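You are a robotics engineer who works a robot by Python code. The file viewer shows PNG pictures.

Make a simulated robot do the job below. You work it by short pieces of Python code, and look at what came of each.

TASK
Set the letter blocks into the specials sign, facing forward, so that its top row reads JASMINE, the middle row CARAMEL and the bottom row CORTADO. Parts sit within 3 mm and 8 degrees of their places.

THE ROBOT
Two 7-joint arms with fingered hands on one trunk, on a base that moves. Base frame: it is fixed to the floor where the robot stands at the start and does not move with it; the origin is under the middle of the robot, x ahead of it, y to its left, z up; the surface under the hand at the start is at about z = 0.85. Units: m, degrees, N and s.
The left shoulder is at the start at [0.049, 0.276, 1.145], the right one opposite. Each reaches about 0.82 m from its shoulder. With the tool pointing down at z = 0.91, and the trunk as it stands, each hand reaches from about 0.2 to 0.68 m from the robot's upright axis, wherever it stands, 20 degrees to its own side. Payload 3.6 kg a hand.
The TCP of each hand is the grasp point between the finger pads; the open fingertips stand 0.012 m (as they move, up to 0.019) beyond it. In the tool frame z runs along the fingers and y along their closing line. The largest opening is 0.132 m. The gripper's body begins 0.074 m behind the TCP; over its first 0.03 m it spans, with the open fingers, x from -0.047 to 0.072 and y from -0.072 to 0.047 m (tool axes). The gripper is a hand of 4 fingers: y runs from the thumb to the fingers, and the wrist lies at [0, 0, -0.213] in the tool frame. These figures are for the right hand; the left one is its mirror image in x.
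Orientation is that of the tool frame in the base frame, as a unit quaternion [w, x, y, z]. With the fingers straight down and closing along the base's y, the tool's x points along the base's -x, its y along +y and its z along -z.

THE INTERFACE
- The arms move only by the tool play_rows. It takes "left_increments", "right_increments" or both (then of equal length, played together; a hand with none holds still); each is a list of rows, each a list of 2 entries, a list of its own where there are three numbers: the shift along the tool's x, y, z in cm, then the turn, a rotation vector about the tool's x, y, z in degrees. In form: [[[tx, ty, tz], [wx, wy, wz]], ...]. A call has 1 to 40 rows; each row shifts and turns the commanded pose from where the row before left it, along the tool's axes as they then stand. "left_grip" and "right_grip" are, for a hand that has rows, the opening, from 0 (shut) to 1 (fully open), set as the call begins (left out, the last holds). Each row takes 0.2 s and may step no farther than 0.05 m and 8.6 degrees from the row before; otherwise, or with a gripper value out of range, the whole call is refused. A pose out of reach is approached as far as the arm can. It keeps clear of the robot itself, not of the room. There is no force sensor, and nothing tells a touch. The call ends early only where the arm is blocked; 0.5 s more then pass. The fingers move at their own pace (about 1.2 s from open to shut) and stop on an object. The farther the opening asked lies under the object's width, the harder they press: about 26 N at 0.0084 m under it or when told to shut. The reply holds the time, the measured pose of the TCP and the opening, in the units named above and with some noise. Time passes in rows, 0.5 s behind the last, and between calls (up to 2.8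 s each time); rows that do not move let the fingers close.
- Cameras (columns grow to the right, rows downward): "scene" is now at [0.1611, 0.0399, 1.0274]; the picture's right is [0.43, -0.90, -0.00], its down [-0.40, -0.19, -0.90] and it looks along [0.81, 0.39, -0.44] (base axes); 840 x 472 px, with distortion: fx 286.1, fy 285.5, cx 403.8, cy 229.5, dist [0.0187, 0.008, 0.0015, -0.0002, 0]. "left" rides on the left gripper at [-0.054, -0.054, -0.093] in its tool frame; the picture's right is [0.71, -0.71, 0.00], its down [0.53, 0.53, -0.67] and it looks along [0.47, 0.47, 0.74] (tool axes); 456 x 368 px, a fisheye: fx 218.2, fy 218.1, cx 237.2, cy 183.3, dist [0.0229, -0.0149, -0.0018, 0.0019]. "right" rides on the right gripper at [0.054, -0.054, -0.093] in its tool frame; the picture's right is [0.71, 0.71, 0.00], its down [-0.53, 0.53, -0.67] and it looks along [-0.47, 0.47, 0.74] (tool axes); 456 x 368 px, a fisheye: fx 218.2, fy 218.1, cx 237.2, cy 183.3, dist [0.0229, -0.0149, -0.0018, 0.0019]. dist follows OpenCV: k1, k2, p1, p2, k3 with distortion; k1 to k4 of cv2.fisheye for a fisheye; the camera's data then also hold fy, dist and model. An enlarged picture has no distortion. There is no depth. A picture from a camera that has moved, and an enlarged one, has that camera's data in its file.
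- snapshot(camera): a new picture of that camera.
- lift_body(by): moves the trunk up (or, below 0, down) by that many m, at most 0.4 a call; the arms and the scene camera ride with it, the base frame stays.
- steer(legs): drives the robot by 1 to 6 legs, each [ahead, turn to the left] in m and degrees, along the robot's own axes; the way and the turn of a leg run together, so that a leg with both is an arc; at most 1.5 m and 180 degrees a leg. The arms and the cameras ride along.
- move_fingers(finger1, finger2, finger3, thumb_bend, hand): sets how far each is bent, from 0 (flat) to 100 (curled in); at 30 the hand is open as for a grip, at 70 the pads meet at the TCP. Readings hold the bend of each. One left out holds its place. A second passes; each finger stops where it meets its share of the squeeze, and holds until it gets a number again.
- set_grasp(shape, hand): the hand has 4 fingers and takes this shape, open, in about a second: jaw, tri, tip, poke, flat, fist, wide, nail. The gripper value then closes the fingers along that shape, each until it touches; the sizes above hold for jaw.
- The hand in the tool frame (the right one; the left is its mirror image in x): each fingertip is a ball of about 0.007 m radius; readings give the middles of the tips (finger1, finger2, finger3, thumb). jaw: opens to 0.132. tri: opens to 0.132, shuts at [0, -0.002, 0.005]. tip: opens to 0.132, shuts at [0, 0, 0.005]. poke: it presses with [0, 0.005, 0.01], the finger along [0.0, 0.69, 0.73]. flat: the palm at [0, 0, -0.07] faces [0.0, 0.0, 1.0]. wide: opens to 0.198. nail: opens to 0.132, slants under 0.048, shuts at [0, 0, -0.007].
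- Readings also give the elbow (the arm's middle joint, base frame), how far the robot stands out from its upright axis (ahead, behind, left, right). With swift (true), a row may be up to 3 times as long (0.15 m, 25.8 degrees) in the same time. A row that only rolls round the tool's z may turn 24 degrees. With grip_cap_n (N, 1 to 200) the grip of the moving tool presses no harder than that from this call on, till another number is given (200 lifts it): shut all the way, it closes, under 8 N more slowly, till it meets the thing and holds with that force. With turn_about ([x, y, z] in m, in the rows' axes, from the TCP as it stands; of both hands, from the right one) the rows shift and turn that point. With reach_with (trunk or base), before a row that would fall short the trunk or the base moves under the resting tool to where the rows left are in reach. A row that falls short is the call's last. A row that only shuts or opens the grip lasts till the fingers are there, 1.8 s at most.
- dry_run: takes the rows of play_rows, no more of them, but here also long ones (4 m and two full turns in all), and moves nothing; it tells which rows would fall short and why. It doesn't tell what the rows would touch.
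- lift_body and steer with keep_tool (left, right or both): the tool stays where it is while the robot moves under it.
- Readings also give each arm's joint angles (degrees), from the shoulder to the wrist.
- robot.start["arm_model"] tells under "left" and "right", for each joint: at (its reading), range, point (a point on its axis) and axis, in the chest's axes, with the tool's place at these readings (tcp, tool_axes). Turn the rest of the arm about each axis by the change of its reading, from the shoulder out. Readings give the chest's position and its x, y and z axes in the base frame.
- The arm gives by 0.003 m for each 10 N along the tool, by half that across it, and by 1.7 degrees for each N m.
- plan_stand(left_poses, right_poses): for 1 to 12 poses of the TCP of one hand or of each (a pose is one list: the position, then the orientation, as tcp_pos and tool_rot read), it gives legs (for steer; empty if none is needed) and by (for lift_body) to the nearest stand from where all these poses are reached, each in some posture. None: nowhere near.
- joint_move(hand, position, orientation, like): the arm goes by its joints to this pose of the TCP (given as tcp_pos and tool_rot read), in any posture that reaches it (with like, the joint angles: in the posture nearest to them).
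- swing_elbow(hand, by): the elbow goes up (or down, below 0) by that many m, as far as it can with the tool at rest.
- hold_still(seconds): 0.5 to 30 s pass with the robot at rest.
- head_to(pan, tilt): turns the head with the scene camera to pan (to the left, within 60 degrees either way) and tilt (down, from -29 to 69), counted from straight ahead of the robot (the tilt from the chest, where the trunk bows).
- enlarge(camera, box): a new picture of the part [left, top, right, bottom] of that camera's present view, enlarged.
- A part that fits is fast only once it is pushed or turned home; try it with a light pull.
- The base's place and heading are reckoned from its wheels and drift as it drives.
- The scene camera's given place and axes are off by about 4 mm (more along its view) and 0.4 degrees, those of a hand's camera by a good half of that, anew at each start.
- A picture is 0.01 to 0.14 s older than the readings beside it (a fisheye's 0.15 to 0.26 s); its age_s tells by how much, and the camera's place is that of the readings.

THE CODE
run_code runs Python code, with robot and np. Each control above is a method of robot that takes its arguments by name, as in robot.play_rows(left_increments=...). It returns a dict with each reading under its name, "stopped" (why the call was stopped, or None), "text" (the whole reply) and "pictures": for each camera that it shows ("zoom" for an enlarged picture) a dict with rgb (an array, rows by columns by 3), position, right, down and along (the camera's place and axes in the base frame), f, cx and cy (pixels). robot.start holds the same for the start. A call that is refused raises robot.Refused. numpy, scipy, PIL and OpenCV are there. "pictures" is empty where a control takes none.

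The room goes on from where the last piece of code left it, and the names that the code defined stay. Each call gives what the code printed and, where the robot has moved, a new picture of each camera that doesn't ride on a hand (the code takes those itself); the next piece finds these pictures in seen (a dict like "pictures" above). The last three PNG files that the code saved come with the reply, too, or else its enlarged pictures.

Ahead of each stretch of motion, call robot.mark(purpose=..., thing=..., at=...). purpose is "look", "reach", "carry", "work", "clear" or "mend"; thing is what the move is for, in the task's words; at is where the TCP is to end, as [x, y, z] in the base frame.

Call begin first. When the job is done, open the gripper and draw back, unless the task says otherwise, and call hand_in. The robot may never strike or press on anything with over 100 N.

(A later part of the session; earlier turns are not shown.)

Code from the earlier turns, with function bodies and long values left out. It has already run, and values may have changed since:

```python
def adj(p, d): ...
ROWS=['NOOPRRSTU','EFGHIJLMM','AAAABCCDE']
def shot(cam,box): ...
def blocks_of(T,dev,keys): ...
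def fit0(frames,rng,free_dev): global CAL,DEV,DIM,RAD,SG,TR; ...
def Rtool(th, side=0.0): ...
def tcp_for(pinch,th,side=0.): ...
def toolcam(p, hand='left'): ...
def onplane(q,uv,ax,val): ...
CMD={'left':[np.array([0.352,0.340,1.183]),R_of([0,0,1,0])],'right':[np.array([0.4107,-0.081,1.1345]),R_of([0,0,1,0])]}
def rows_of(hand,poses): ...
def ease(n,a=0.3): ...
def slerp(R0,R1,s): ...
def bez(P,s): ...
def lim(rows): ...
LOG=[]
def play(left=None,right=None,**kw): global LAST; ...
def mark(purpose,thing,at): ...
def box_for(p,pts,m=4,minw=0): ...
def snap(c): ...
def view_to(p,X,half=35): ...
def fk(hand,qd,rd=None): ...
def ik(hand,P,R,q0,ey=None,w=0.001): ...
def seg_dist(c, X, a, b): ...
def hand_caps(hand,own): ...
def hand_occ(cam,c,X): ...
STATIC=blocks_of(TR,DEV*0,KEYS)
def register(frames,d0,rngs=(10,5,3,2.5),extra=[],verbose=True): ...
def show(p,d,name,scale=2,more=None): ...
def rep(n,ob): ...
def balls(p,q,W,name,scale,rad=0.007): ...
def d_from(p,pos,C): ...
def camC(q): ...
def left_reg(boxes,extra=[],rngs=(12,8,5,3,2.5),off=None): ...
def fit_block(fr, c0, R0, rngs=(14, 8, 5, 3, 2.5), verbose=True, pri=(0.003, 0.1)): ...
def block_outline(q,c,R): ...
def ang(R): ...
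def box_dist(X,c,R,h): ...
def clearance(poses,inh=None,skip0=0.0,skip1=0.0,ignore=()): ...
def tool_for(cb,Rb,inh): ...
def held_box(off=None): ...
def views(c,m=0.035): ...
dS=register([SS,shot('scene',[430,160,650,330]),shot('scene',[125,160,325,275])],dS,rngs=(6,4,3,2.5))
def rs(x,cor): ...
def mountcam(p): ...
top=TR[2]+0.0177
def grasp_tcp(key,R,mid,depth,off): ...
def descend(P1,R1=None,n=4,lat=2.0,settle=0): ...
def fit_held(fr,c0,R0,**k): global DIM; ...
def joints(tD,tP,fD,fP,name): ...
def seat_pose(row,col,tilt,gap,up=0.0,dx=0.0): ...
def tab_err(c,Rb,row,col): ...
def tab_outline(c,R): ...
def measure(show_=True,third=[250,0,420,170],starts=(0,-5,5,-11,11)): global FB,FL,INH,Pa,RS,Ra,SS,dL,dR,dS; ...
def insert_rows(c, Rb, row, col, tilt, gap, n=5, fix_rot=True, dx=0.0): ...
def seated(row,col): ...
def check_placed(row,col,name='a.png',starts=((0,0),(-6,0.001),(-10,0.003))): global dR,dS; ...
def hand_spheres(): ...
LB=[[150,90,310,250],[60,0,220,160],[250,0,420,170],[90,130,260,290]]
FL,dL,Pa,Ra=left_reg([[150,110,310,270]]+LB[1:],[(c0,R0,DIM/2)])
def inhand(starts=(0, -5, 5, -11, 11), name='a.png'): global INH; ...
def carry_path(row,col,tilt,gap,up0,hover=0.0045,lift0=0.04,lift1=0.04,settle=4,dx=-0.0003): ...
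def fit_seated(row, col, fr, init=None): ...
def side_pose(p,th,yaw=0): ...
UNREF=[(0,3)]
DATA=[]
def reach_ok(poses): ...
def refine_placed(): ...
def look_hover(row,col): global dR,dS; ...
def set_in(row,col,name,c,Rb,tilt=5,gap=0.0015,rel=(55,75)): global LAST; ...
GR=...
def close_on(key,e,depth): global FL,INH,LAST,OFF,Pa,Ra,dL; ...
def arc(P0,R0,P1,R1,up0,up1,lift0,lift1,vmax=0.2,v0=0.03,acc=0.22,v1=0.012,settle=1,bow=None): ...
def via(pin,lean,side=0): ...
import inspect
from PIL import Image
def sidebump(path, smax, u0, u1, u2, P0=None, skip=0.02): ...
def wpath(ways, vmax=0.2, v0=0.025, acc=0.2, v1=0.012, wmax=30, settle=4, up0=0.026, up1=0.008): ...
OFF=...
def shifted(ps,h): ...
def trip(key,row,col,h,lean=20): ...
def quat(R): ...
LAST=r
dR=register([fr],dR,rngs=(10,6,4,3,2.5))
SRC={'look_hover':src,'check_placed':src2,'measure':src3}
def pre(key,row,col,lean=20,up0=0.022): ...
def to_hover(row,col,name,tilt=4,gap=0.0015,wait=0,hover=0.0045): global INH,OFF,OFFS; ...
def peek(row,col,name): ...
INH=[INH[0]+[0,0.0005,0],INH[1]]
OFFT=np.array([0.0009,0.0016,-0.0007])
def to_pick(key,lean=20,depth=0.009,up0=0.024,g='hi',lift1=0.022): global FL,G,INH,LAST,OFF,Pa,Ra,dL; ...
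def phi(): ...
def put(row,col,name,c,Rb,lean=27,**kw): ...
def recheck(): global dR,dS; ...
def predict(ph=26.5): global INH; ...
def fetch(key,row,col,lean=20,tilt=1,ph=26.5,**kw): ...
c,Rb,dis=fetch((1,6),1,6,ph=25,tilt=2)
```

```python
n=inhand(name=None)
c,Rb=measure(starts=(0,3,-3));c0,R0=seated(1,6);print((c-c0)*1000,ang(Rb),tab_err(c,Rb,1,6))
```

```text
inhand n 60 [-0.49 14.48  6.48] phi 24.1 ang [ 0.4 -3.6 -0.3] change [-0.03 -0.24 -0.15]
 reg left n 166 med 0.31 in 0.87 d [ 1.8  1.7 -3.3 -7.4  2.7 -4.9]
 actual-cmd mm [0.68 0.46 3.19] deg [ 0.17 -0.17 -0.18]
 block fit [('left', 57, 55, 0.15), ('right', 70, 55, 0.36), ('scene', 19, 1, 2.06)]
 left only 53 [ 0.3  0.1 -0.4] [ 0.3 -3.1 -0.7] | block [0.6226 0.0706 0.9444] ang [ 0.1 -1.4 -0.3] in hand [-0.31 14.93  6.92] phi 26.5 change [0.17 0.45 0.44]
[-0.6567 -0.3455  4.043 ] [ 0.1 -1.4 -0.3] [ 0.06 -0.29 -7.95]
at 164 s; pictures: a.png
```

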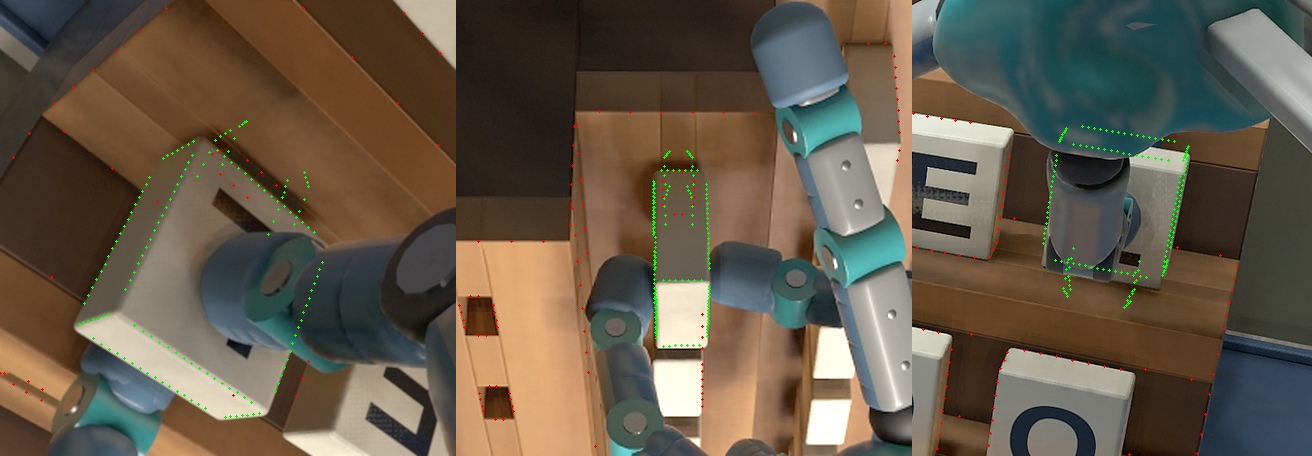

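```python
c0,R0=seated(1,6)
PR,PSc=snap('right'),snap('scene')
pts=np.array([c0+[dx,dy,dz] for dx in(-.01,.01) for dy in(-.02,.02) for dz in(-.025,.02)])
a=shot('right',box_for(adj(PR,dR),pts,2,50));b=shot('scene',box_for(adj(PSc,dS),pts,2,60));l=shot('left',[190,110,260,180])
ims=[]
for p,d in [(a,dR),(b,dS),(l,dL)]:
    p2=dict(p);p2['rgb']=(255*(p['rgb']/255.)**0.6).astype(np.uint8)
    ims.append(show(p2,d,None,1.5,block_outline(adj(p,d),c0,R0)))
print([i.shape for i in ims],dR*1000,dS*1000,a['rd'],b['rd'])
Image.fromarray(np.hstack([ims[0][:684],ims[2][:684]])).save('a.png');Image.fromarray(ims[1]).save('b.png')
print(LAST['chest position'],LOG[-2][2]['chest position'],LAST['right_tcp_pos'],LOG[-2][2]['right_tcp_pos'])
```

```text
[(684, 684, 3), (712, 1260, 3), (684, 684, 3)] [-1.7228  0.3133  4.3048  3.3285 -0.9802  2.8038] [-0.1879 -5.9042 -5.2994 -6.4405  3.1496  1.5461] {'stopped': None, '7.80 times; it has an f, cx and cy of its own': ''} {'stopped': None, '7.91 times; it has an f, cx and cy of its own': ''}
[0.0038, 0.0004, 1.2239] [0.0037, 0.0004, 1.2239] [0.6173, -0.1867, 1.1314] [0.6173, -0.1868, 1.1314]
at 164 s; pictures: a.png, b.png
```

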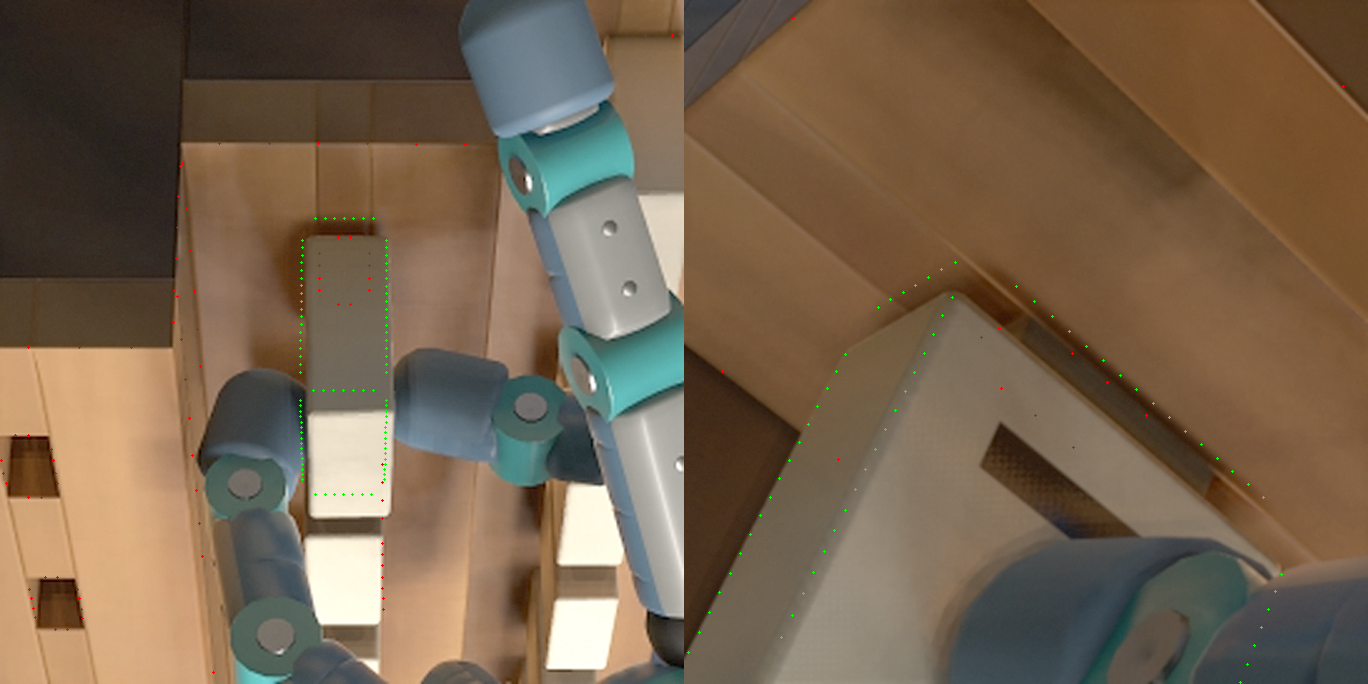

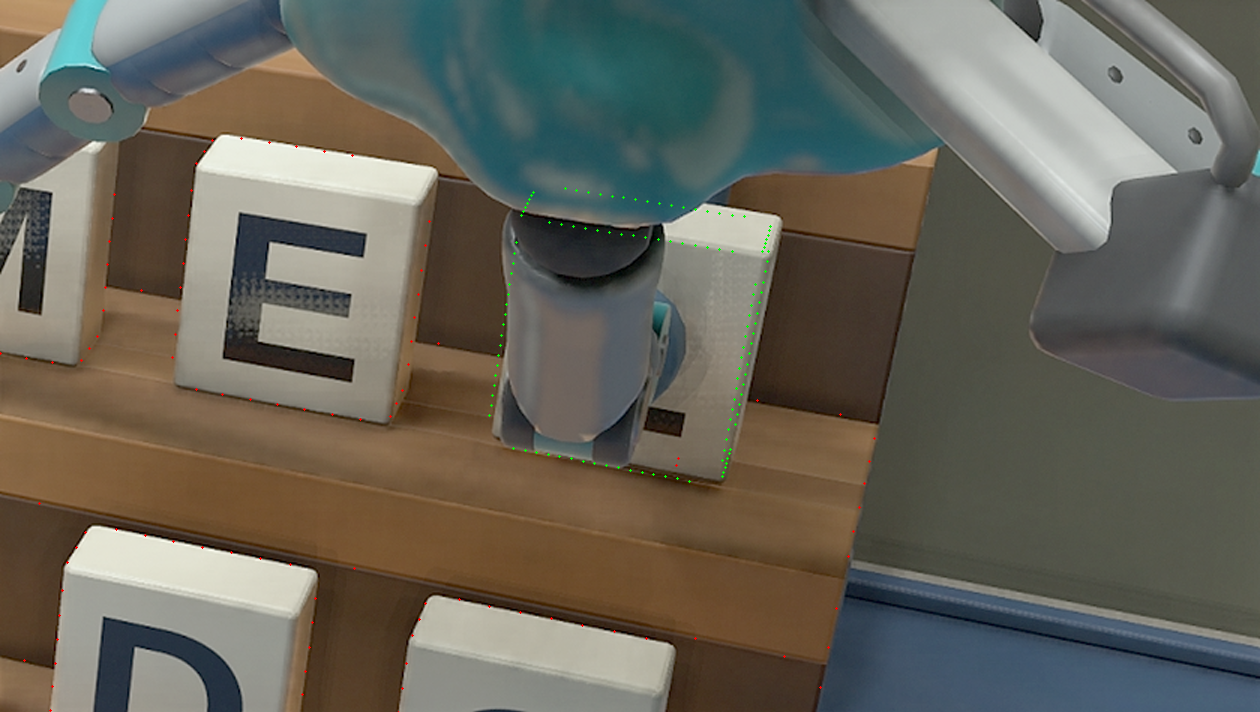

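```python
def release(row,col,name,rel=(55,75)):
    global LAST
    mark('clear',name,CMD['left'][0])
    r=robot.move_fingers(finger2=rel[0],thumb_bend=rel[1],hand='left');LAST=r;print(' open',r['clock'],r['left_bend'])
    c,Rb=check_placed(row,col,'b.png',starts=((0,0),(-4,0.0005)))
    STATIC[('s',row,col)]=seated(row,col);UNREF.append((row,col))
P0,R0=CMD['left'];mark('carry','letter block L',P0-[0,0,0.0018])
r=play([(P0-[0,0,0.0018],R0)]);peek(1,6,'a.png')
release(1,6,'letter block L')
```

```text
left t 164.4 stopped None read-cmd mm [ 1.2 -0.5  2.3] deg [-0.15  0.02 -0.25]
 in slot [-0.8 -0.4  1.8] [ 1.9 -2.  -0.3] 68
 open 165.4 [4.0, 55.0, 4.0, 75.0]
 placed (1, 6) off mm [-0.4 -0.6  0.1] ang [-0.1 -0.2  0.3] n 82
at 165 s; pictures: scene, a.png, b.png
```

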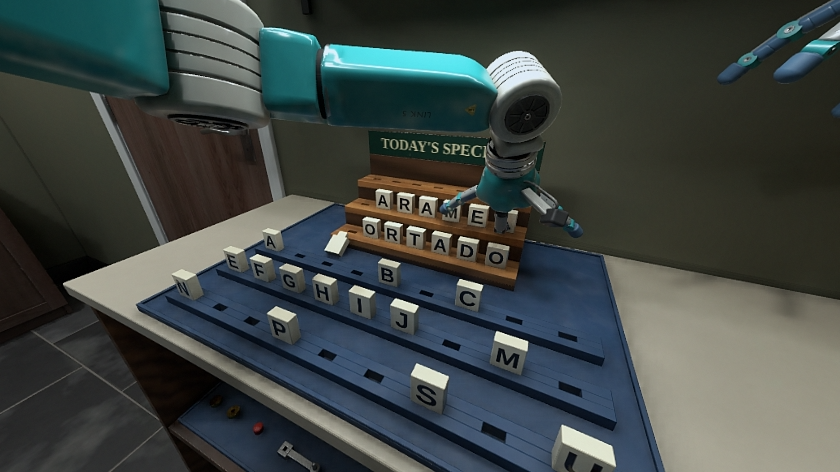

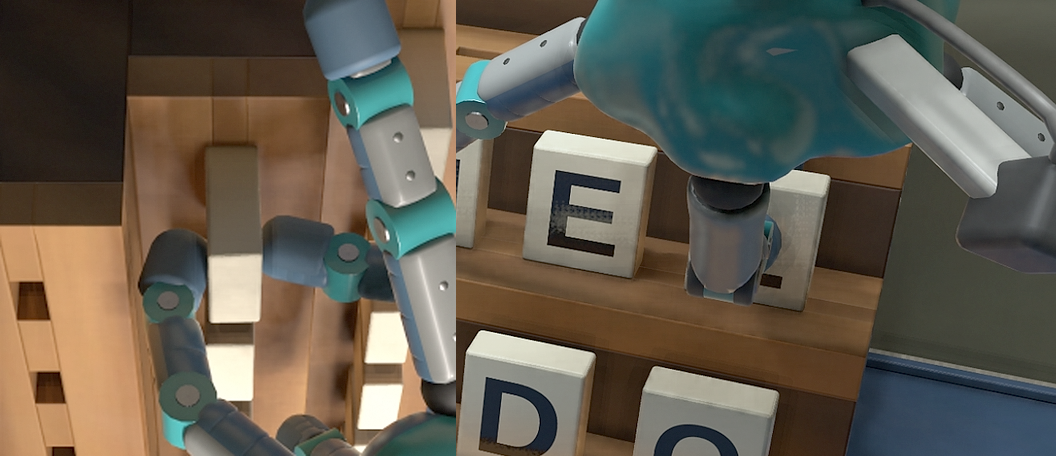

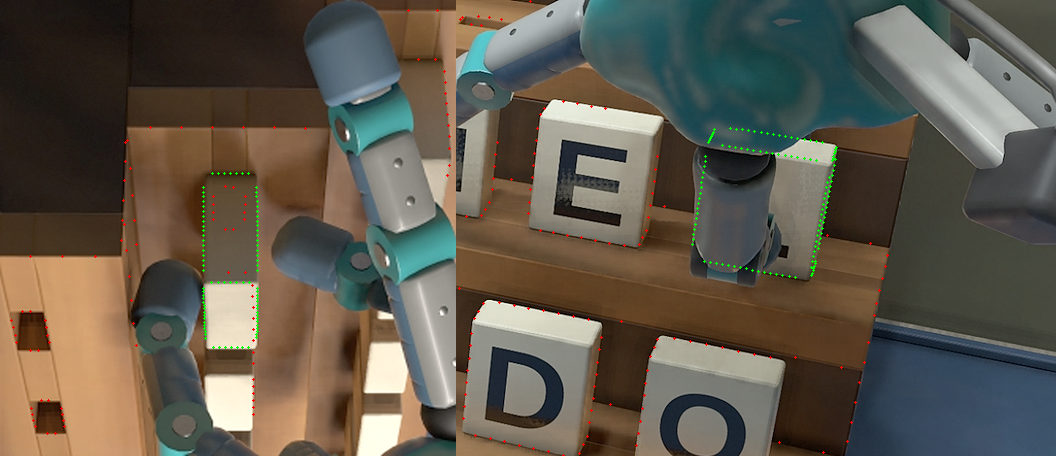

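```python
OFFS0=np.array([0.0008,0.0005,0.0004])
c,Rb,dis=fetch((1,7),2,3,ph=25,tilt=4)
```

```text
pre (1, 7) (2, 3) True  (0.0008, ('sign', 3), 0)
letter block M rows 15 k 0 (0.0121, (1, 7), 10) [3.8 1.7]
left t 168.4 stopped None read-cmd mm [ 1.7 -0.3  0.9] deg [-0.05 -0.36 -0.13]
 reg left n 90 med 0.24 in 0.97 d [ 1.7 -0.  -2.   2.   1.2 -3.9]
 actual-cmd mm [0.21 1.47 0.51] deg [ 0.06 -0.43 -0.19]
 mid [ 0.2 -0.2 18.3] [4.0, 55.0, 4.0, 75.0] right elbow y -0.3188
left t 169.5 stopped None read-cmd mm [ 2.6  0.7 -0.5] deg [-0.08 -0.2   0.03]
 grip [4.0, 57.0, 4.0, 79.0] [[-0.0005, 0.0279, 0.0058], [0.0, 0.0045, -0.003]]
 inhand n 60 [ 0.32 13.99  8.51] phi 23.0 ang [0.1 3.  0.9] change [ 0.37 -0.62 -0.49]
 seated (1, 6) [-0.1 -0.6 -0.1] [ 0.2 -0.5  0.8] 94
 predicted [ 0.3188 14.48    8.0848] 25.000259362661048
 carry rows 20 k 0 {'hand': (0.0078, ('sign', 3), 13), 'block': (0.0191, ('sign', 2), 13)} end {'hand': (0.0069, ('sign', 3), 0), 'block': (1, None)}
left t 174.8 stopped None read-cmd mm [ 2.1 -0.1  2.1] deg [-0.1   0.01  0.02]
 inhand n 66 [ 0.18 13.28  8.47] phi 25.2 ang [-0.1 -3.8  0.2] change [-0.14 -0.5   0.39]
 bend [4.0, 57.0, 4.0, 79.0]
 reg left n 411 med 0.38 in 0.8 d [ 3.9 -1.6 -2.3 -8.8 -1.7 -5.6]
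 actual-cmd mm [0.2  1.19 1.25] deg [ 0.36 -0.4  -0.  ]
 block fit [('left', 69, 67, 0.11), ('right', 67, 55, 0.23), ('scene', 35, 20, 0.2)]
 left only 67 [-0.2 -0.1  0.1] [ 0.3 -4.3  0.2] | block [0.6733 0.2086 0.9972] ang [ 0.2 -4.  -0.2] in hand [ 0.25 13.41  8.65] phi 25.4 change [0.07 0.14 0.17]
 tab tip rel slot [-1.23  0.09  4.81] outside only [-1.4  -0.17  5.22] 84
0.0004246001472820497 [72.3, 39.6, -62.4, 72.0, -120.9, 70.4, -133.6]
at 175 s; pictures: scene, c.png, a.png
```

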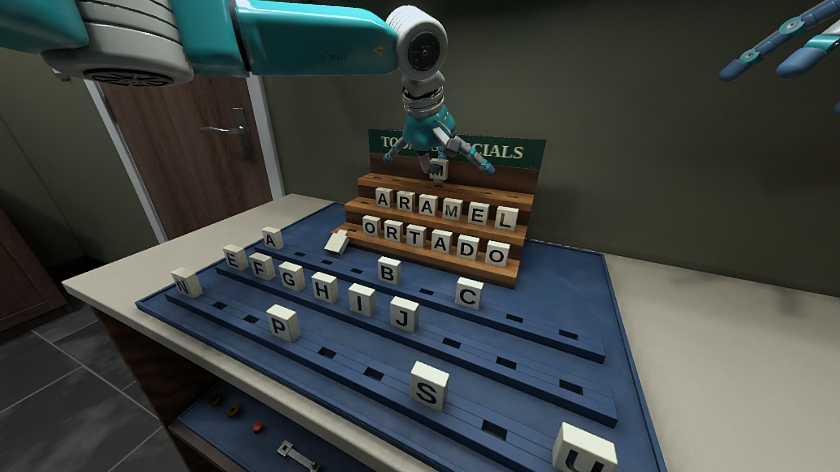

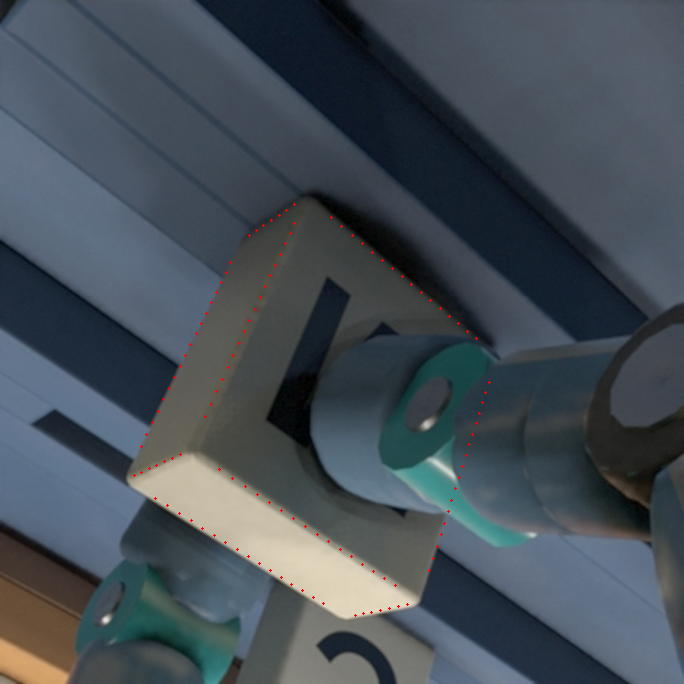

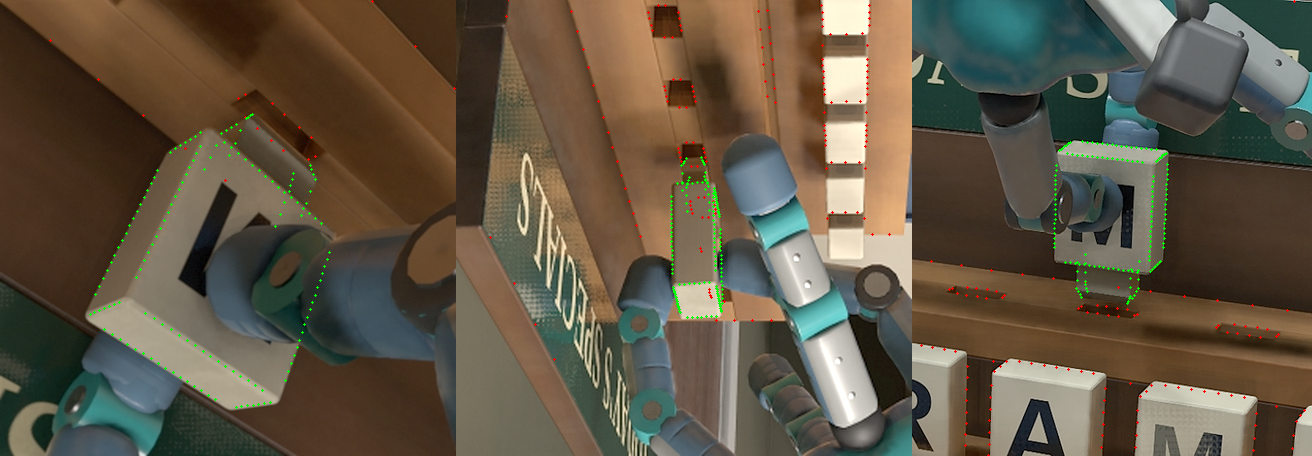

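```python
put(2,3,'M',c,Rb,lean=29)
```

```text
tilt 3.6
left t 176.2 stopped None read-cmd mm [ 3.  -0.   0.5] deg [ 0.14 -0.39 -0.21]
 in slot [-0.9 -0.3  1.5] [ 0.4 -3.9 -0.3] 85
 open 177.2 [4.0, 55.0, 4.0, 75.0]
 placed (2, 3) off mm [-0.6 -0.3  0.5] ang [ 1.  -1.7 -0.2] n 80
at 177 s; pictures: scene, b.png
```

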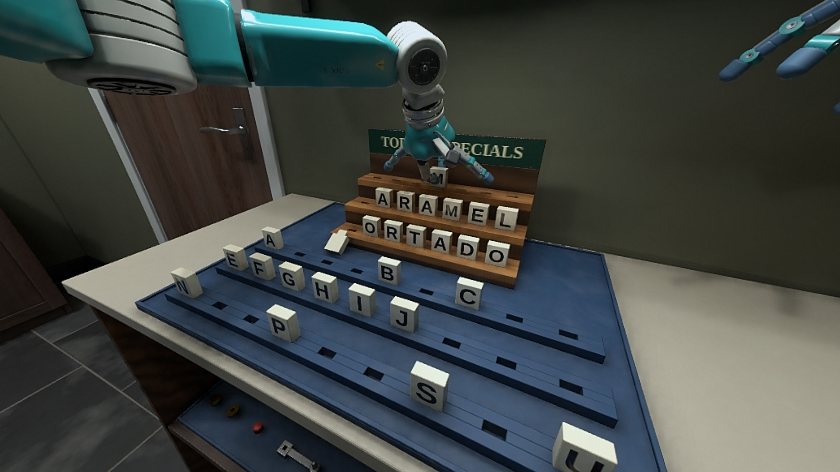

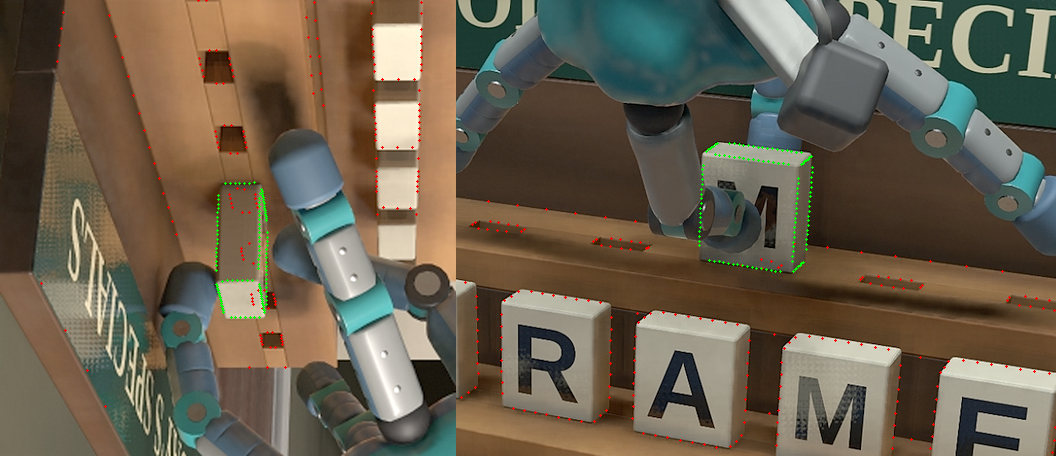

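```python
s_=inspect.getsource(clearance).replace("enumerate(sign_boxes(SG))]","enumerate(sign_boxes(SG)) if ('sign',i) not in ignore]");exec(s_,globals());SRC['clearance']=s_
def to_pick(key,lean=20,depth=0.009,up0=0.024,g='hi',lift1=0.022):
    global OFF,FL,dL,Pa,Ra,INH,LAST,G
    G=GR[g];name='letter block '+ROWS[key[0]][key[1]];OFF=OFFT.copy();R=Rtool(lean)
    Pg=grasp_tcp(key,R,G['mid'],depth,OFF);Phv=Pg+[G['xd'],0,0.017+depth]
    for k in range(8):
        path=arc(*CMD['left'],Phv,R,up0,0.005,0.018+0.008*k,lift1+0.008*k,v0=0.03,acc=0.22,settle=3)
        cl=clearance(path,None,up0*1.25,0.006,ignore=[('sign',3)])
        if cl['hand'][0]>0.006: break
    print(name,'rows',len(path),'k',k,cl['hand'],clearance(path,None,up0*1.25,0.006)['hand'],np.round(lim(rows_of('left',path)),1));assert k<7
    ok,d=reach_ok(path+[(Pg,R)]);assert ok,d
    mark('reach',name,Pg)
    r=play(path);assert not r['stopped']
    FL,dL,Pa,Ra=left_reg(LB)
    cA=STATIC[key][0];e=Pa+Ra@G['mid']-[cA[0],cA[1],top];print(' mid',(e*1000).round(1),r['left_bend'],'right elbow y',r['right_elbow'][1]);DATA.append(('hover',key,CMD['left'][0].copy(),Pa-CMD['left'][0]))
    if np.abs(Pa-CMD['left'][0]-OFF).max()>0.003: show(FL[0],dL,'a.png');raise RuntimeError('hover off')
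    close_on(key,e,depth)
OFFS0=np.array([0.0002,0.0005,0.0006]);OFFT=np.array([0.0004,0.0012,0.0002])
c,Rb,dis=fetch((0,6),2,2,ph=25,tilt=4)
```

```text
pre (0, 6) (2, 2) True  (-0.0003, ('sign', 3), 0)
letter block S rows 18 k 0 (0.0114, (0, 6), 13) (0.0111, ('sign', 3), 2) [4.  1.3]
left t 181.0 stopped None read-cmd mm [ 1.4 -0.8  0.4] deg [-0.21 -0.36 -0.15]
 reg left n 108 med 0.1 in 0.9 d [ 1.7  0.7 -2.2  1.   2.1 -3.4]
 actual-cmd mm [-0.26  1.43  0.78] deg [-0.09 -0.4  -0.25]
 mid [ 0.2  0.2 17.7] [4.0, 55.0, 4.0, 75.0] right elbow y -0.3211
left t 182.3 stopped None read-cmd mm [0.6 0.2 0.4] deg [-0.21 -0.36 -0.15]
 grip [4.0, 57.0, 4.0, 78.0] [[0.0003, 0.0283, 0.0064], [0.0, 0.0051, -0.0035]]
 inhand n 62 [ 0.6  14.09  8.1 ] phi 22.1 ang [0.3 2.1 1.1] change [ 0.66 -0.52 -0.92]
 seated (2, 3) [-0.3 -0.1 -0. ] [ 0.2 -0.5 -0.2] 89
 predicted [ 0.6029 14.522   7.6606] 25.0005157600334
 carry rows 21 k 0 {'hand': (0.0072, ('sign', 3), 15), 'block': (0.0106, ('s', 2, 3), 14)} end {'hand': (0.0062, ('sign', 3), 0), 'block': (1, None)}
left t 187.6 stopped None read-cmd mm [1.8 0.3 1.5] deg [-0.2  -0.25  0.08]
 inhand n 64 [ 0.38 13.58  7.87] phi 24.9 ang [-0.1 -4.1  0.3] change [-0.23 -0.24  0.2 ]
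 bend [4.0, 57.0, 4.0, 78.0]
 reg left n 454 med 0.36 in 0.78 d [ 2.   0.1 -2.4 -5.4  0.3 -3.5]
 actual-cmd mm [0.88 1.21 0.69] deg [ 0.18 -0.48  0.05]
 block fit [('left', 68, 65, 0.14), ('right', 56, 54, 0.16), ('scene', 34, 21, 0.41)]
 left only 64 [ 0. -0. -0.] [ 0.1 -4.5  0.4] | block [0.6747 0.2542 0.9968] ang [ 0.1 -4.5 -0.3] in hand [ 0.38 13.59  7.83] phi 25.0 change [ 0.01  0.   -0.03]
 tab tip rel slot [ 0.03 -0.39  4.5 ] outside only [-0.04 -0.26  4.61] 74
0.0001187847552078119 [73.4, 46.3, -68.3, 73.2, -114.9, 64.4, -135.8]
at 188 s; pictures: scene, c.png, a.png
```

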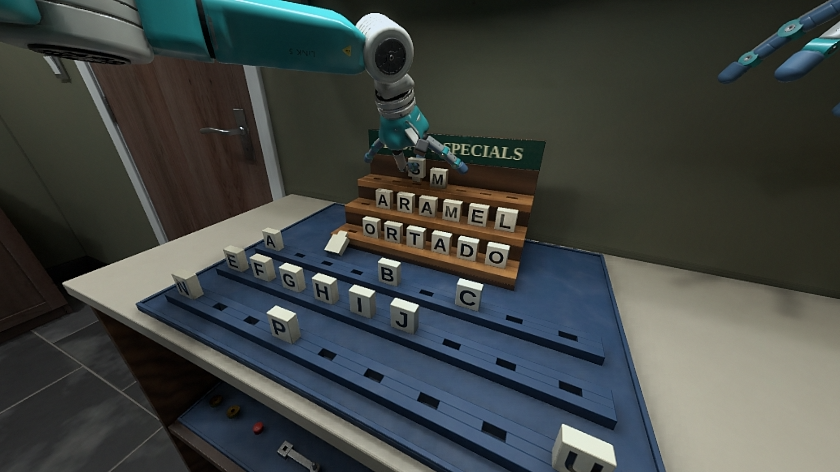

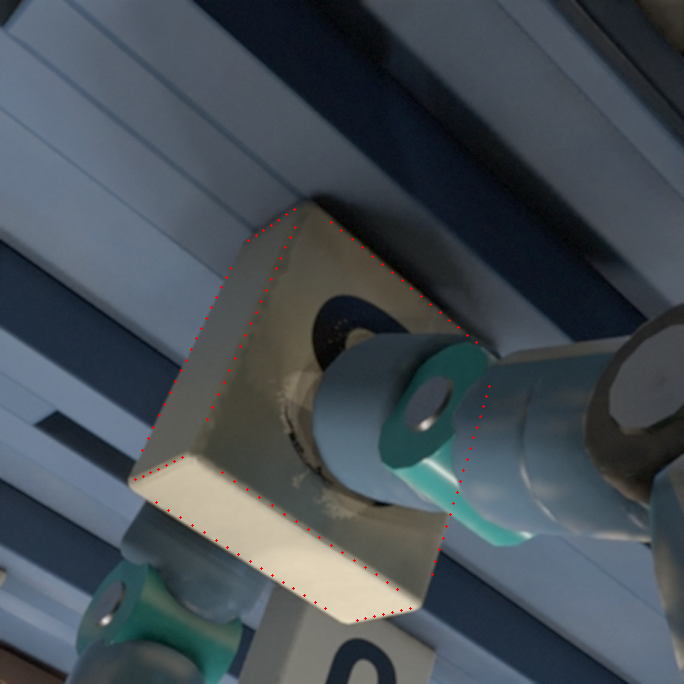

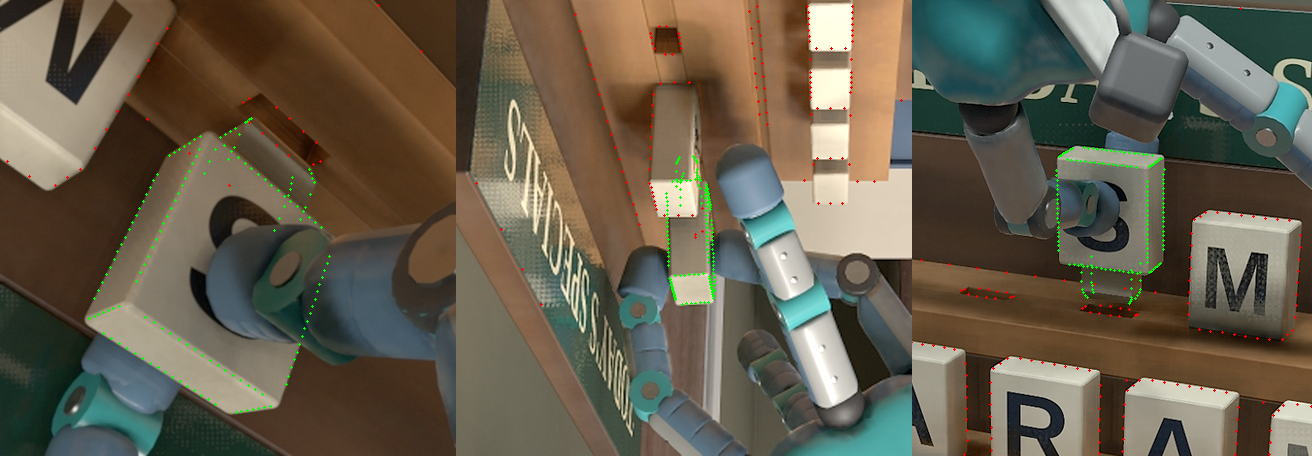

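```python
put(2,2,'S',c,Rb,lean=29)
```

```text
tilt 4.0
left t 188.9 stopped None read-cmd mm [ 0.8 -0.8  1.7] deg [-0.44 -0.23 -0.26]
 in slot [-1.8 -0.9  2. ] [ 1.  -5.2 -0.8] 59
 open 189.8 [4.0, 55.0, 4.0, 75.0]
 placed (2, 2) off mm [-1.7 -0.6  0.8] ang [-0.  -4.6 -0.4] n 70
at 190 s; pictures: scene, b.png
```

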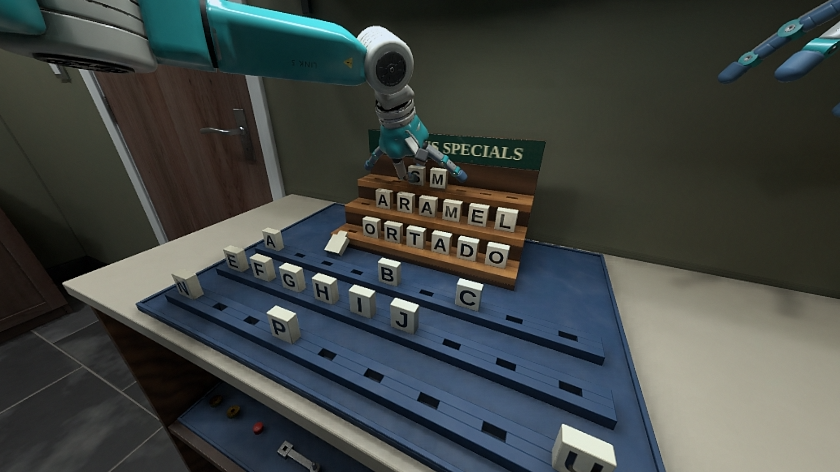

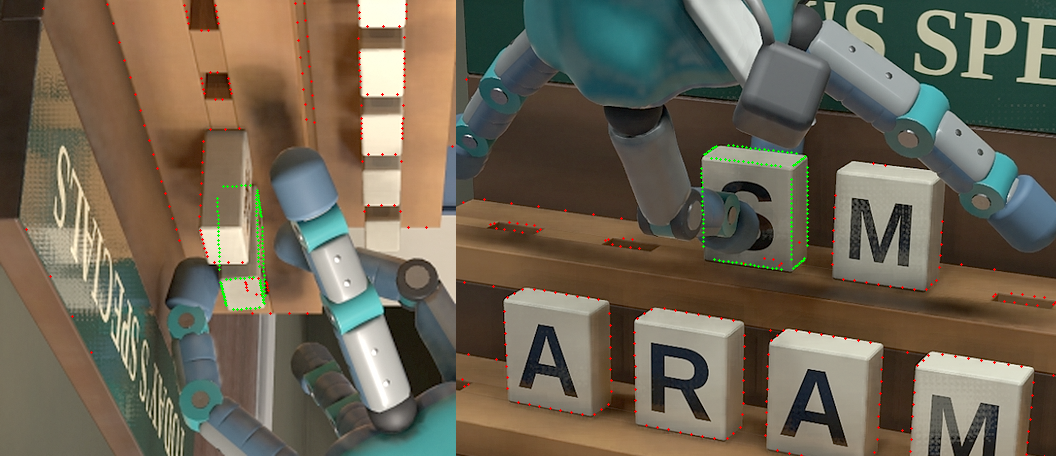

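```python
NUDGE=0.0
def to_pick(key,lean=20,depth=0.009,up0=0.024,g='hi',lift1=0.022):
    global OFF,FL,dL,Pa,Ra,INH,LAST,G,NUDGE
    G=GR[g];name='letter block '+ROWS[key[0]][key[1]];OFF=OFFT.copy();R=Rtool(lean)
    Pg=grasp_tcp(key,R,G['mid'],depth,OFF);Phv=Pg+[G['xd'],0,0.017+depth];P0=CMD['left'][0]
    for k in range(8):
        path=arc(*CMD['left'],Phv,R,up0,0.005,0.018+0.008*k,lift1+0.008*k,v0=0.03,acc=0.22,settle=3)
        cl=clearance(path,None,up0*1.25,0.006,ignore=[('sign',3)])
        if cl['hand'][0]>0.006: break
    if NUDGE: path=[(p+[NUDGE*(np.linalg.norm(p-P0)<0.04),0,0],Q) for p,Q in path];NUDGE=0.0
    print(name,'rows',len(path),'k',k,cl['hand'],clearance(path,None,up0*1.25,0.006)['hand'],np.round(lim(rows_of('left',path)),1));assert k<7
    ok,d=reach_ok(path+[(Pg,R)]);assert ok,d
    mark('reach',name,Pg)
    r=play(path);assert not r['stopped']
    FL,dL,Pa,Ra=left_reg(LB)
    cA=STATIC[key][0];e=Pa+Ra@G['mid']-[cA[0],cA[1],top];print(' mid',(e*1000).round(1),r['left_bend'],'right elbow y',r['right_elbow'][1]);DATA.append(('hover',key,CMD['left'][0].copy(),Pa-CMD['left'][0]))
    if np.abs(Pa-CMD['left'][0]-OFF).max()>0.003: show(FL[0],dL,'a.png');raise RuntimeError('hover off')
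    close_on(key,e,depth)
NUDGE=0.0012
c,Rb,dis=fetch((1,4),2,4,ph=25,tilt=3)
```

```text
pre (1, 4) (2, 4) True  (-0.0013, ('sign', 3), 0)
letter block I rows 16 k 0 (0.0116, (1, 4), 11) (0.0088, ('sign', 3), 2) [3.9 1.6]
left t 193.1 stopped None read-cmd mm [ 0.9 -1.2  1.1] deg [-0.05 -0.36 -0.13]
 reg left n 179 med 0.24 in 0.84 d [ 1.6 -0.1 -2.6  1.5  3.8 -2.2]
 actual-cmd mm [-1.01  0.55  0.21] deg [ 0.25 -0.25 -0.06]
 mid [-0.5 -0.7 17.1] [4.0, 55.0, 4.0, 75.0] right elbow y -0.3197
left t 194.2 stopped None read-cmd mm [ 1.2 -0.3 -0.1] deg [-0.05 -0.2  -0.13]
 grip [4.0, 57.0, 4.0, 79.0] [[0.0005, 0.0284, 0.0057], [0.0007, 0.0064, -0.0042]]
 inhand n 59 [ 0.46 13.66  8.59] phi 22.9 ang [-0.1  2.9  0.5] change [ 0.49 -0.95 -0.47]
 seated (2, 2) [-0.4 -0.6  0.2] [ 0.2 -0.6 -0.1] 146
 predicted [ 0.4579 14.2458  8.1595] 25.00007162010577
 carry rows 18 k 0 {'hand': (0.0069, ('sign', 3), 12), 'block': (0.0132, ('s', 2, 3), 11)} end {'hand': (0.0058, ('sign', 3), 0), 'block': (1, None)}
left t 199.1 stopped None read-cmd mm [ 0.7 -0.9  0.8] deg [-0.06 -0.31  0.03]
 inhand n 55 [ 0.42 13.79  8.52] phi 26.7 ang [-0.  -1.3  0.9] change [-0.03  0.24  0.36]
 bend [4.0, 56.0, 4.0, 80.0]
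 reg left n 385 med 0.4 in 0.76 d [ 1.9 -1.2 -2.3 -5.9 -1.  -5. ]
 actual-cmd mm [-0.4   0.28  0.66] deg [ 0.26 -0.76  0.05]
 block fit [('left', 62, 58, 0.2), ('right', 52, 39, 0.45), ('scene', 39, 28, 0.37)]
 left only 55 [ 0.  0. -0.] [ 0.3 -2.   0.9] | block [0.674  0.1619 0.997 ] ang [ 0.1 -2.   0.7] in hand [ 0.4  13.8   8.53] phi 26.8 change [-0.03  0.01  0.01]
 tab tip rel slot [-1.17 -0.57  4.56] outside only [-1.22 -0.68  4.5 ] 70
0.00011152420452164198 [77.7, 34.2, -69.6, 67.9, -118.2, 68.9, -128.4]
at 199 s; pictures: scene, c.png, a.png
```

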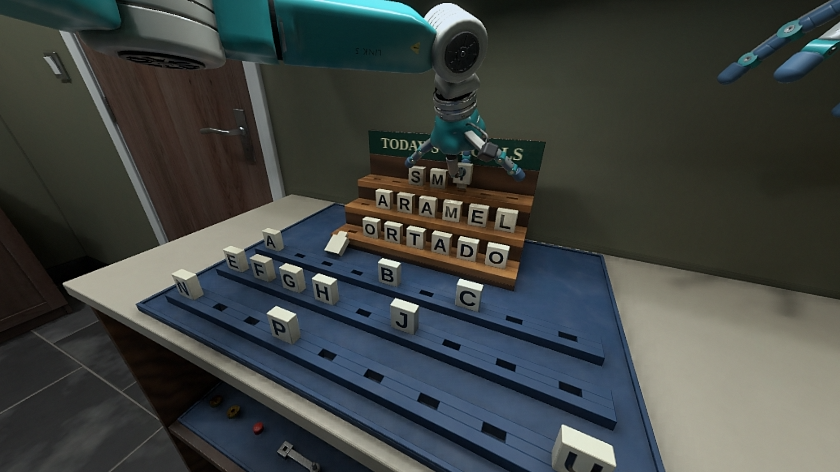

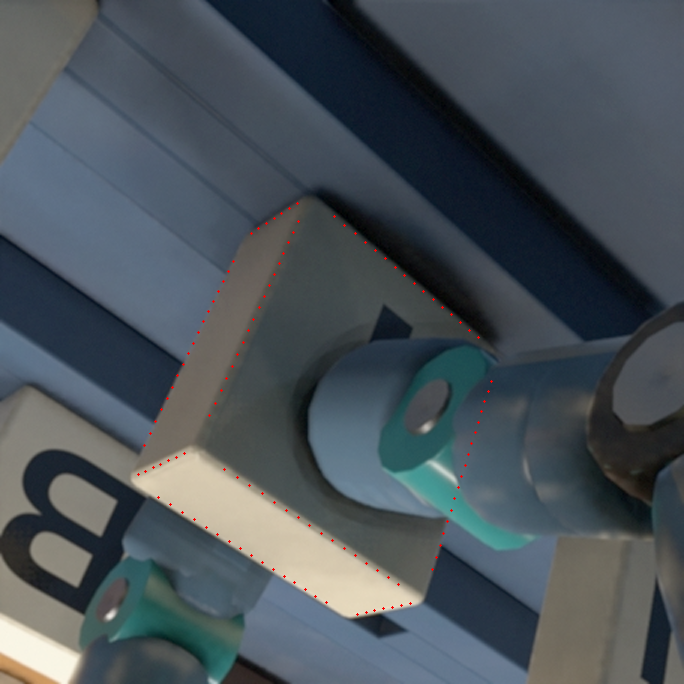

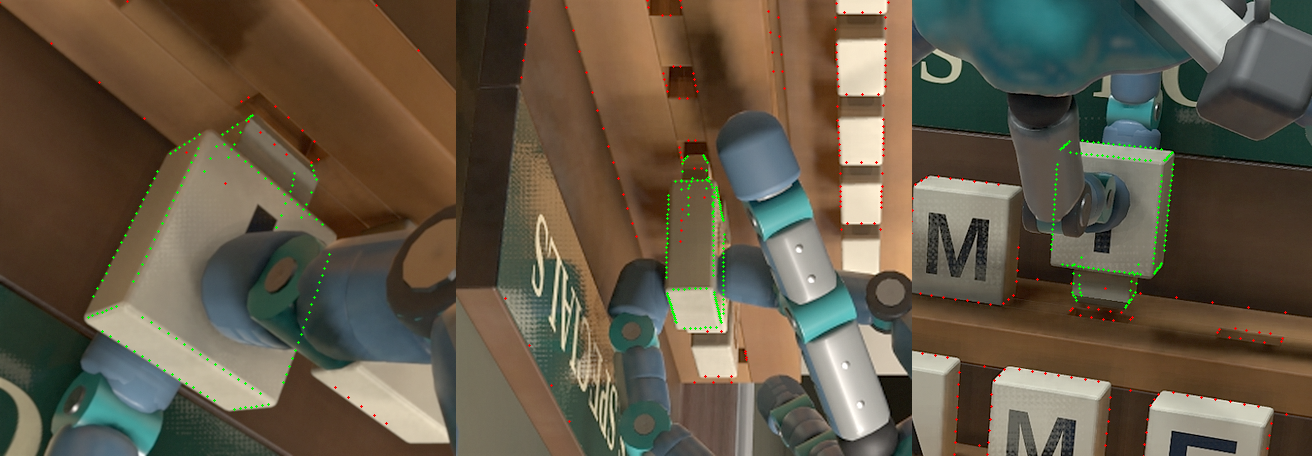

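```python
put(2,4,'I',c,Rb,lean=28.5)
```

```text
tilt 1.7
left t 200.7 stopped None read-cmd mm [ 2.  -0.5 -0.6] deg [-0.14 -0.17 -0.18]
 in slot [-0.9 -0.2  0.6] [-0.3 -3.7 -0.9] 72
 open 201.6 [4.0, 55.0, 4.0, 75.0]
 placed (2, 4) off mm [-0.3 -0.2  0.3] ang [ 0.2 -0.5 -0.9] n 95
at 202 s; pictures: scene, b.png
```

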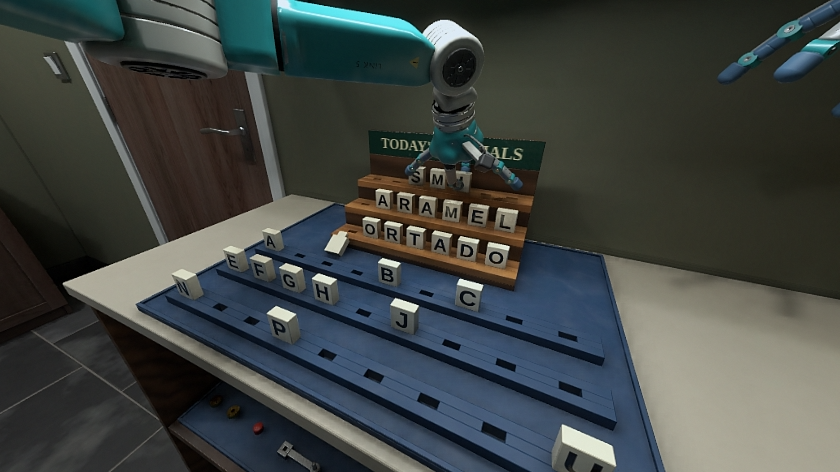

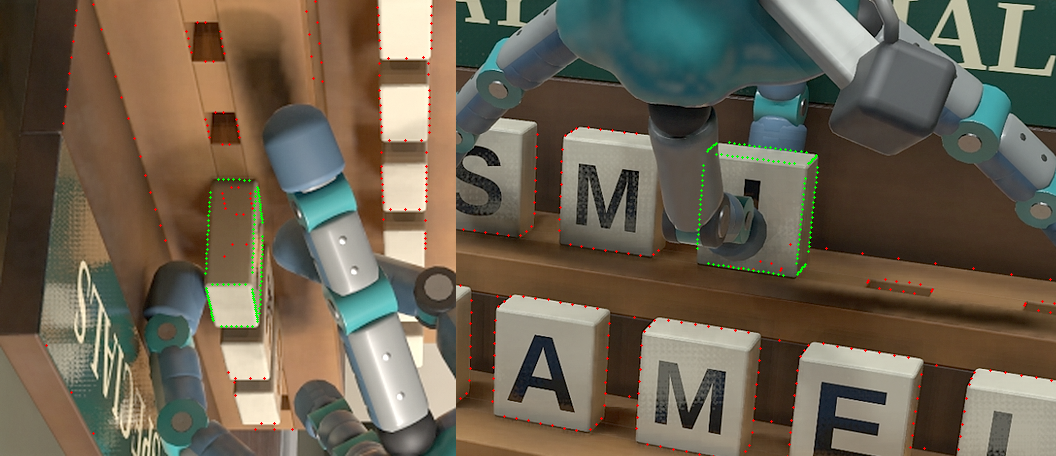

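```python
c,Rb,dis=fetch((0,0),2,5,ph=25.5,tilt=3)
```

```text
pre (0, 0) (2, 5) True  (0.0006, ('sign', 3), 0)
letter block N rows 20 k 0 (0.0122, (0, 0), 15) (0.0082, ('sign', 3), 2) [4. 1.]
left t 205.7 stopped None read-cmd mm [ 2.8 -0.4  1.5] deg [-0.29 -0.28 -0.17]
 reg left n 357 med 0.22 in 0.92 d [ 1.9  1.  -2.7  4.4  4.9 -1.2]
 actual-cmd mm [1.14 0.6  0.5 ] deg [-0.07 -0.05 -0.18]
 mid [ 1.6 -0.6 17.3] [4.0, 55.0, 4.0, 75.0] right elbow y -0.3197
left t 206.9 stopped None read-cmd mm [ 1.5 -0.3 -0.1] deg [-0.37 -0.36 -0.18]
 grip [4.0, 56.0, 4.0, 77.0] [[0.0003, 0.0286, 0.0058], [-0.0003, 0.0061, -0.0032]]
 inhand n 60 [ 0.32 15.44  8.61] phi 21.1 ang [0.3 1.1 0.8] change [ 0.36  0.84 -0.51]
 seated (2, 4) [-0.2 -0.3  0.1] [ 0.2 -0.5 -1. ] 158
 predicted [ 0.3214 15.4209  8.1485] 25.500412813314213
 carry rows 24 k 2 {'hand': (0.0049, ('sign', 3), 18), 'block': (0.0083, ('s', 2, 4), 16)} end {'hand': (0.0045, ('sign', 3), 0), 'block': (1, None)}
left t 213.1 stopped None read-cmd mm [ 2.2 -0.5  3.7] deg [-0.06 -0.16  0.15]
 inhand n 66 [ 0.33 14.69  8.35] phi 21.5 ang [ 0.1 -7.   0.1] change [ 0.01 -0.03  0.2 ]
 bend [4.0, 56.0, 4.0, 78.0]
 reg left n 326 med 0.43 in 0.79 d [ 3.  -2.  -1.5 -8.1  0.  -7.6]
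 actual-cmd mm [0.94 0.57 1.42] deg [ 0.17 -0.72  0.19]
 block fit [('left', 67, 56, 0.39), ('right', 63, 45, 0.51), ('scene', 51, 46, 0.22)]
 left only 61 [-0.2 -0.   0.1] [ 0.6 -9.6 -0.9] | block [0.6746 0.1165 0.9977] ang [ 0.7 -9.1 -1. ] in hand [ 0.24 14.48  8.32] phi 20.1 change [-0.09 -0.21 -0.03]
 tab tip rel slot [3.57 0.29 5.61] outside only [3.3  0.17 5.39] 90
0.0002868103184001608 [79.5, 28.0, -69.4, 64.0, -119.9, 69.9, -126.3]
at 213 s; pictures: scene, c.png, a.png
```

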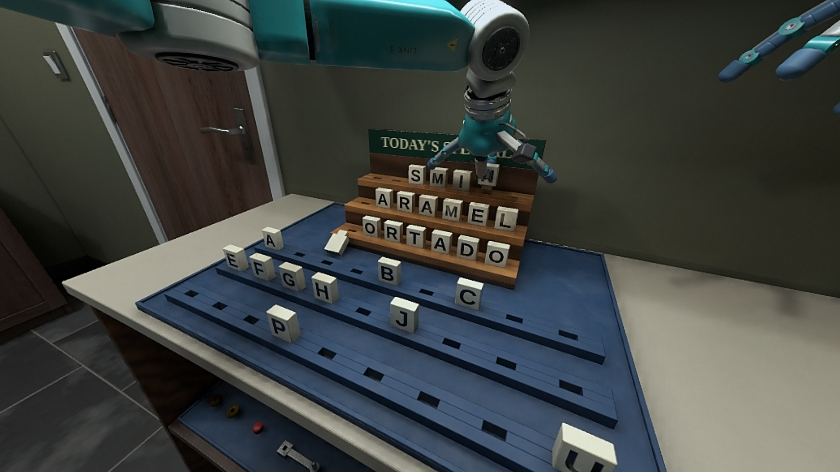

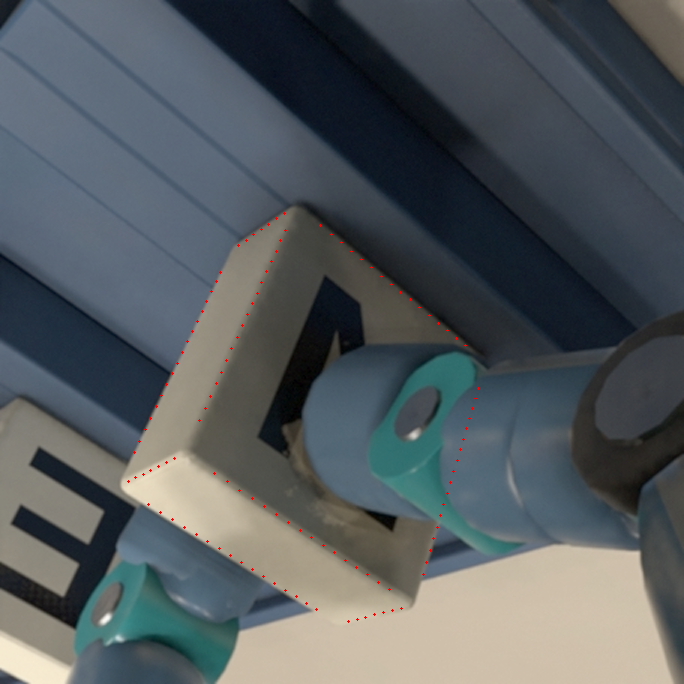

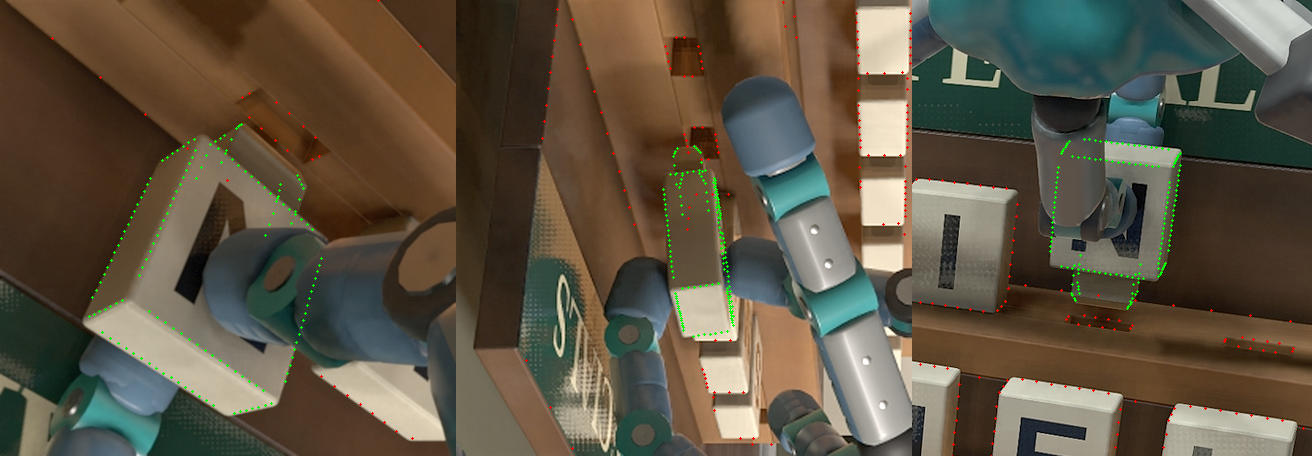

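```python
c,Rb,dis=look_hover(2,5);print(dis,phi())
OFF=Pa-CMD['left'][0]
for t in (4,5,6): print(t,clearance(insert_rows(c,Rb,2,5,t,0.0016),None)['hand'])
```

```text
inhand n 55 [ 0.24 14.44  8.19] phi 19.8 ang [ 0.5 -8.7 -1.1] change [-0.   -0.05 -0.13]
 bend [4.0, 56.0, 4.0, 78.0]
 reg left n 331 med 0.41 in 0.78 d [ 3.  -2.1 -1.5 -8.3  0.1 -7.4]
 actual-cmd mm [0.94 0.56 1.44] deg [ 0.19 -0.72  0.19]
 block fit [('left', 67, 56, 0.38), ('right', 62, 43, 0.49), ('scene', 51, 46, 0.2)]
 left only 61 [-0.2 -0.   0.1] [ 0.6 -9.7 -0.9] | block [0.6746 0.1165 0.9977] ang [ 0.7 -9.1 -1. ] in hand [ 0.25 14.49  8.32] phi 20.1 change [0.01 0.05 0.13]
 tab tip rel slot [3.59 0.28 5.64] outside only [3.3  0.18 5.4 ] 91
0.00029256320455111885 20.089188772023817
4 (0.0029, ('sign', 3), 1)
5 (0.0038, ('sign', 3), 4)
6 (0.0046, ('sign', 3), 0)
at 213 s; pictures: a.png
```

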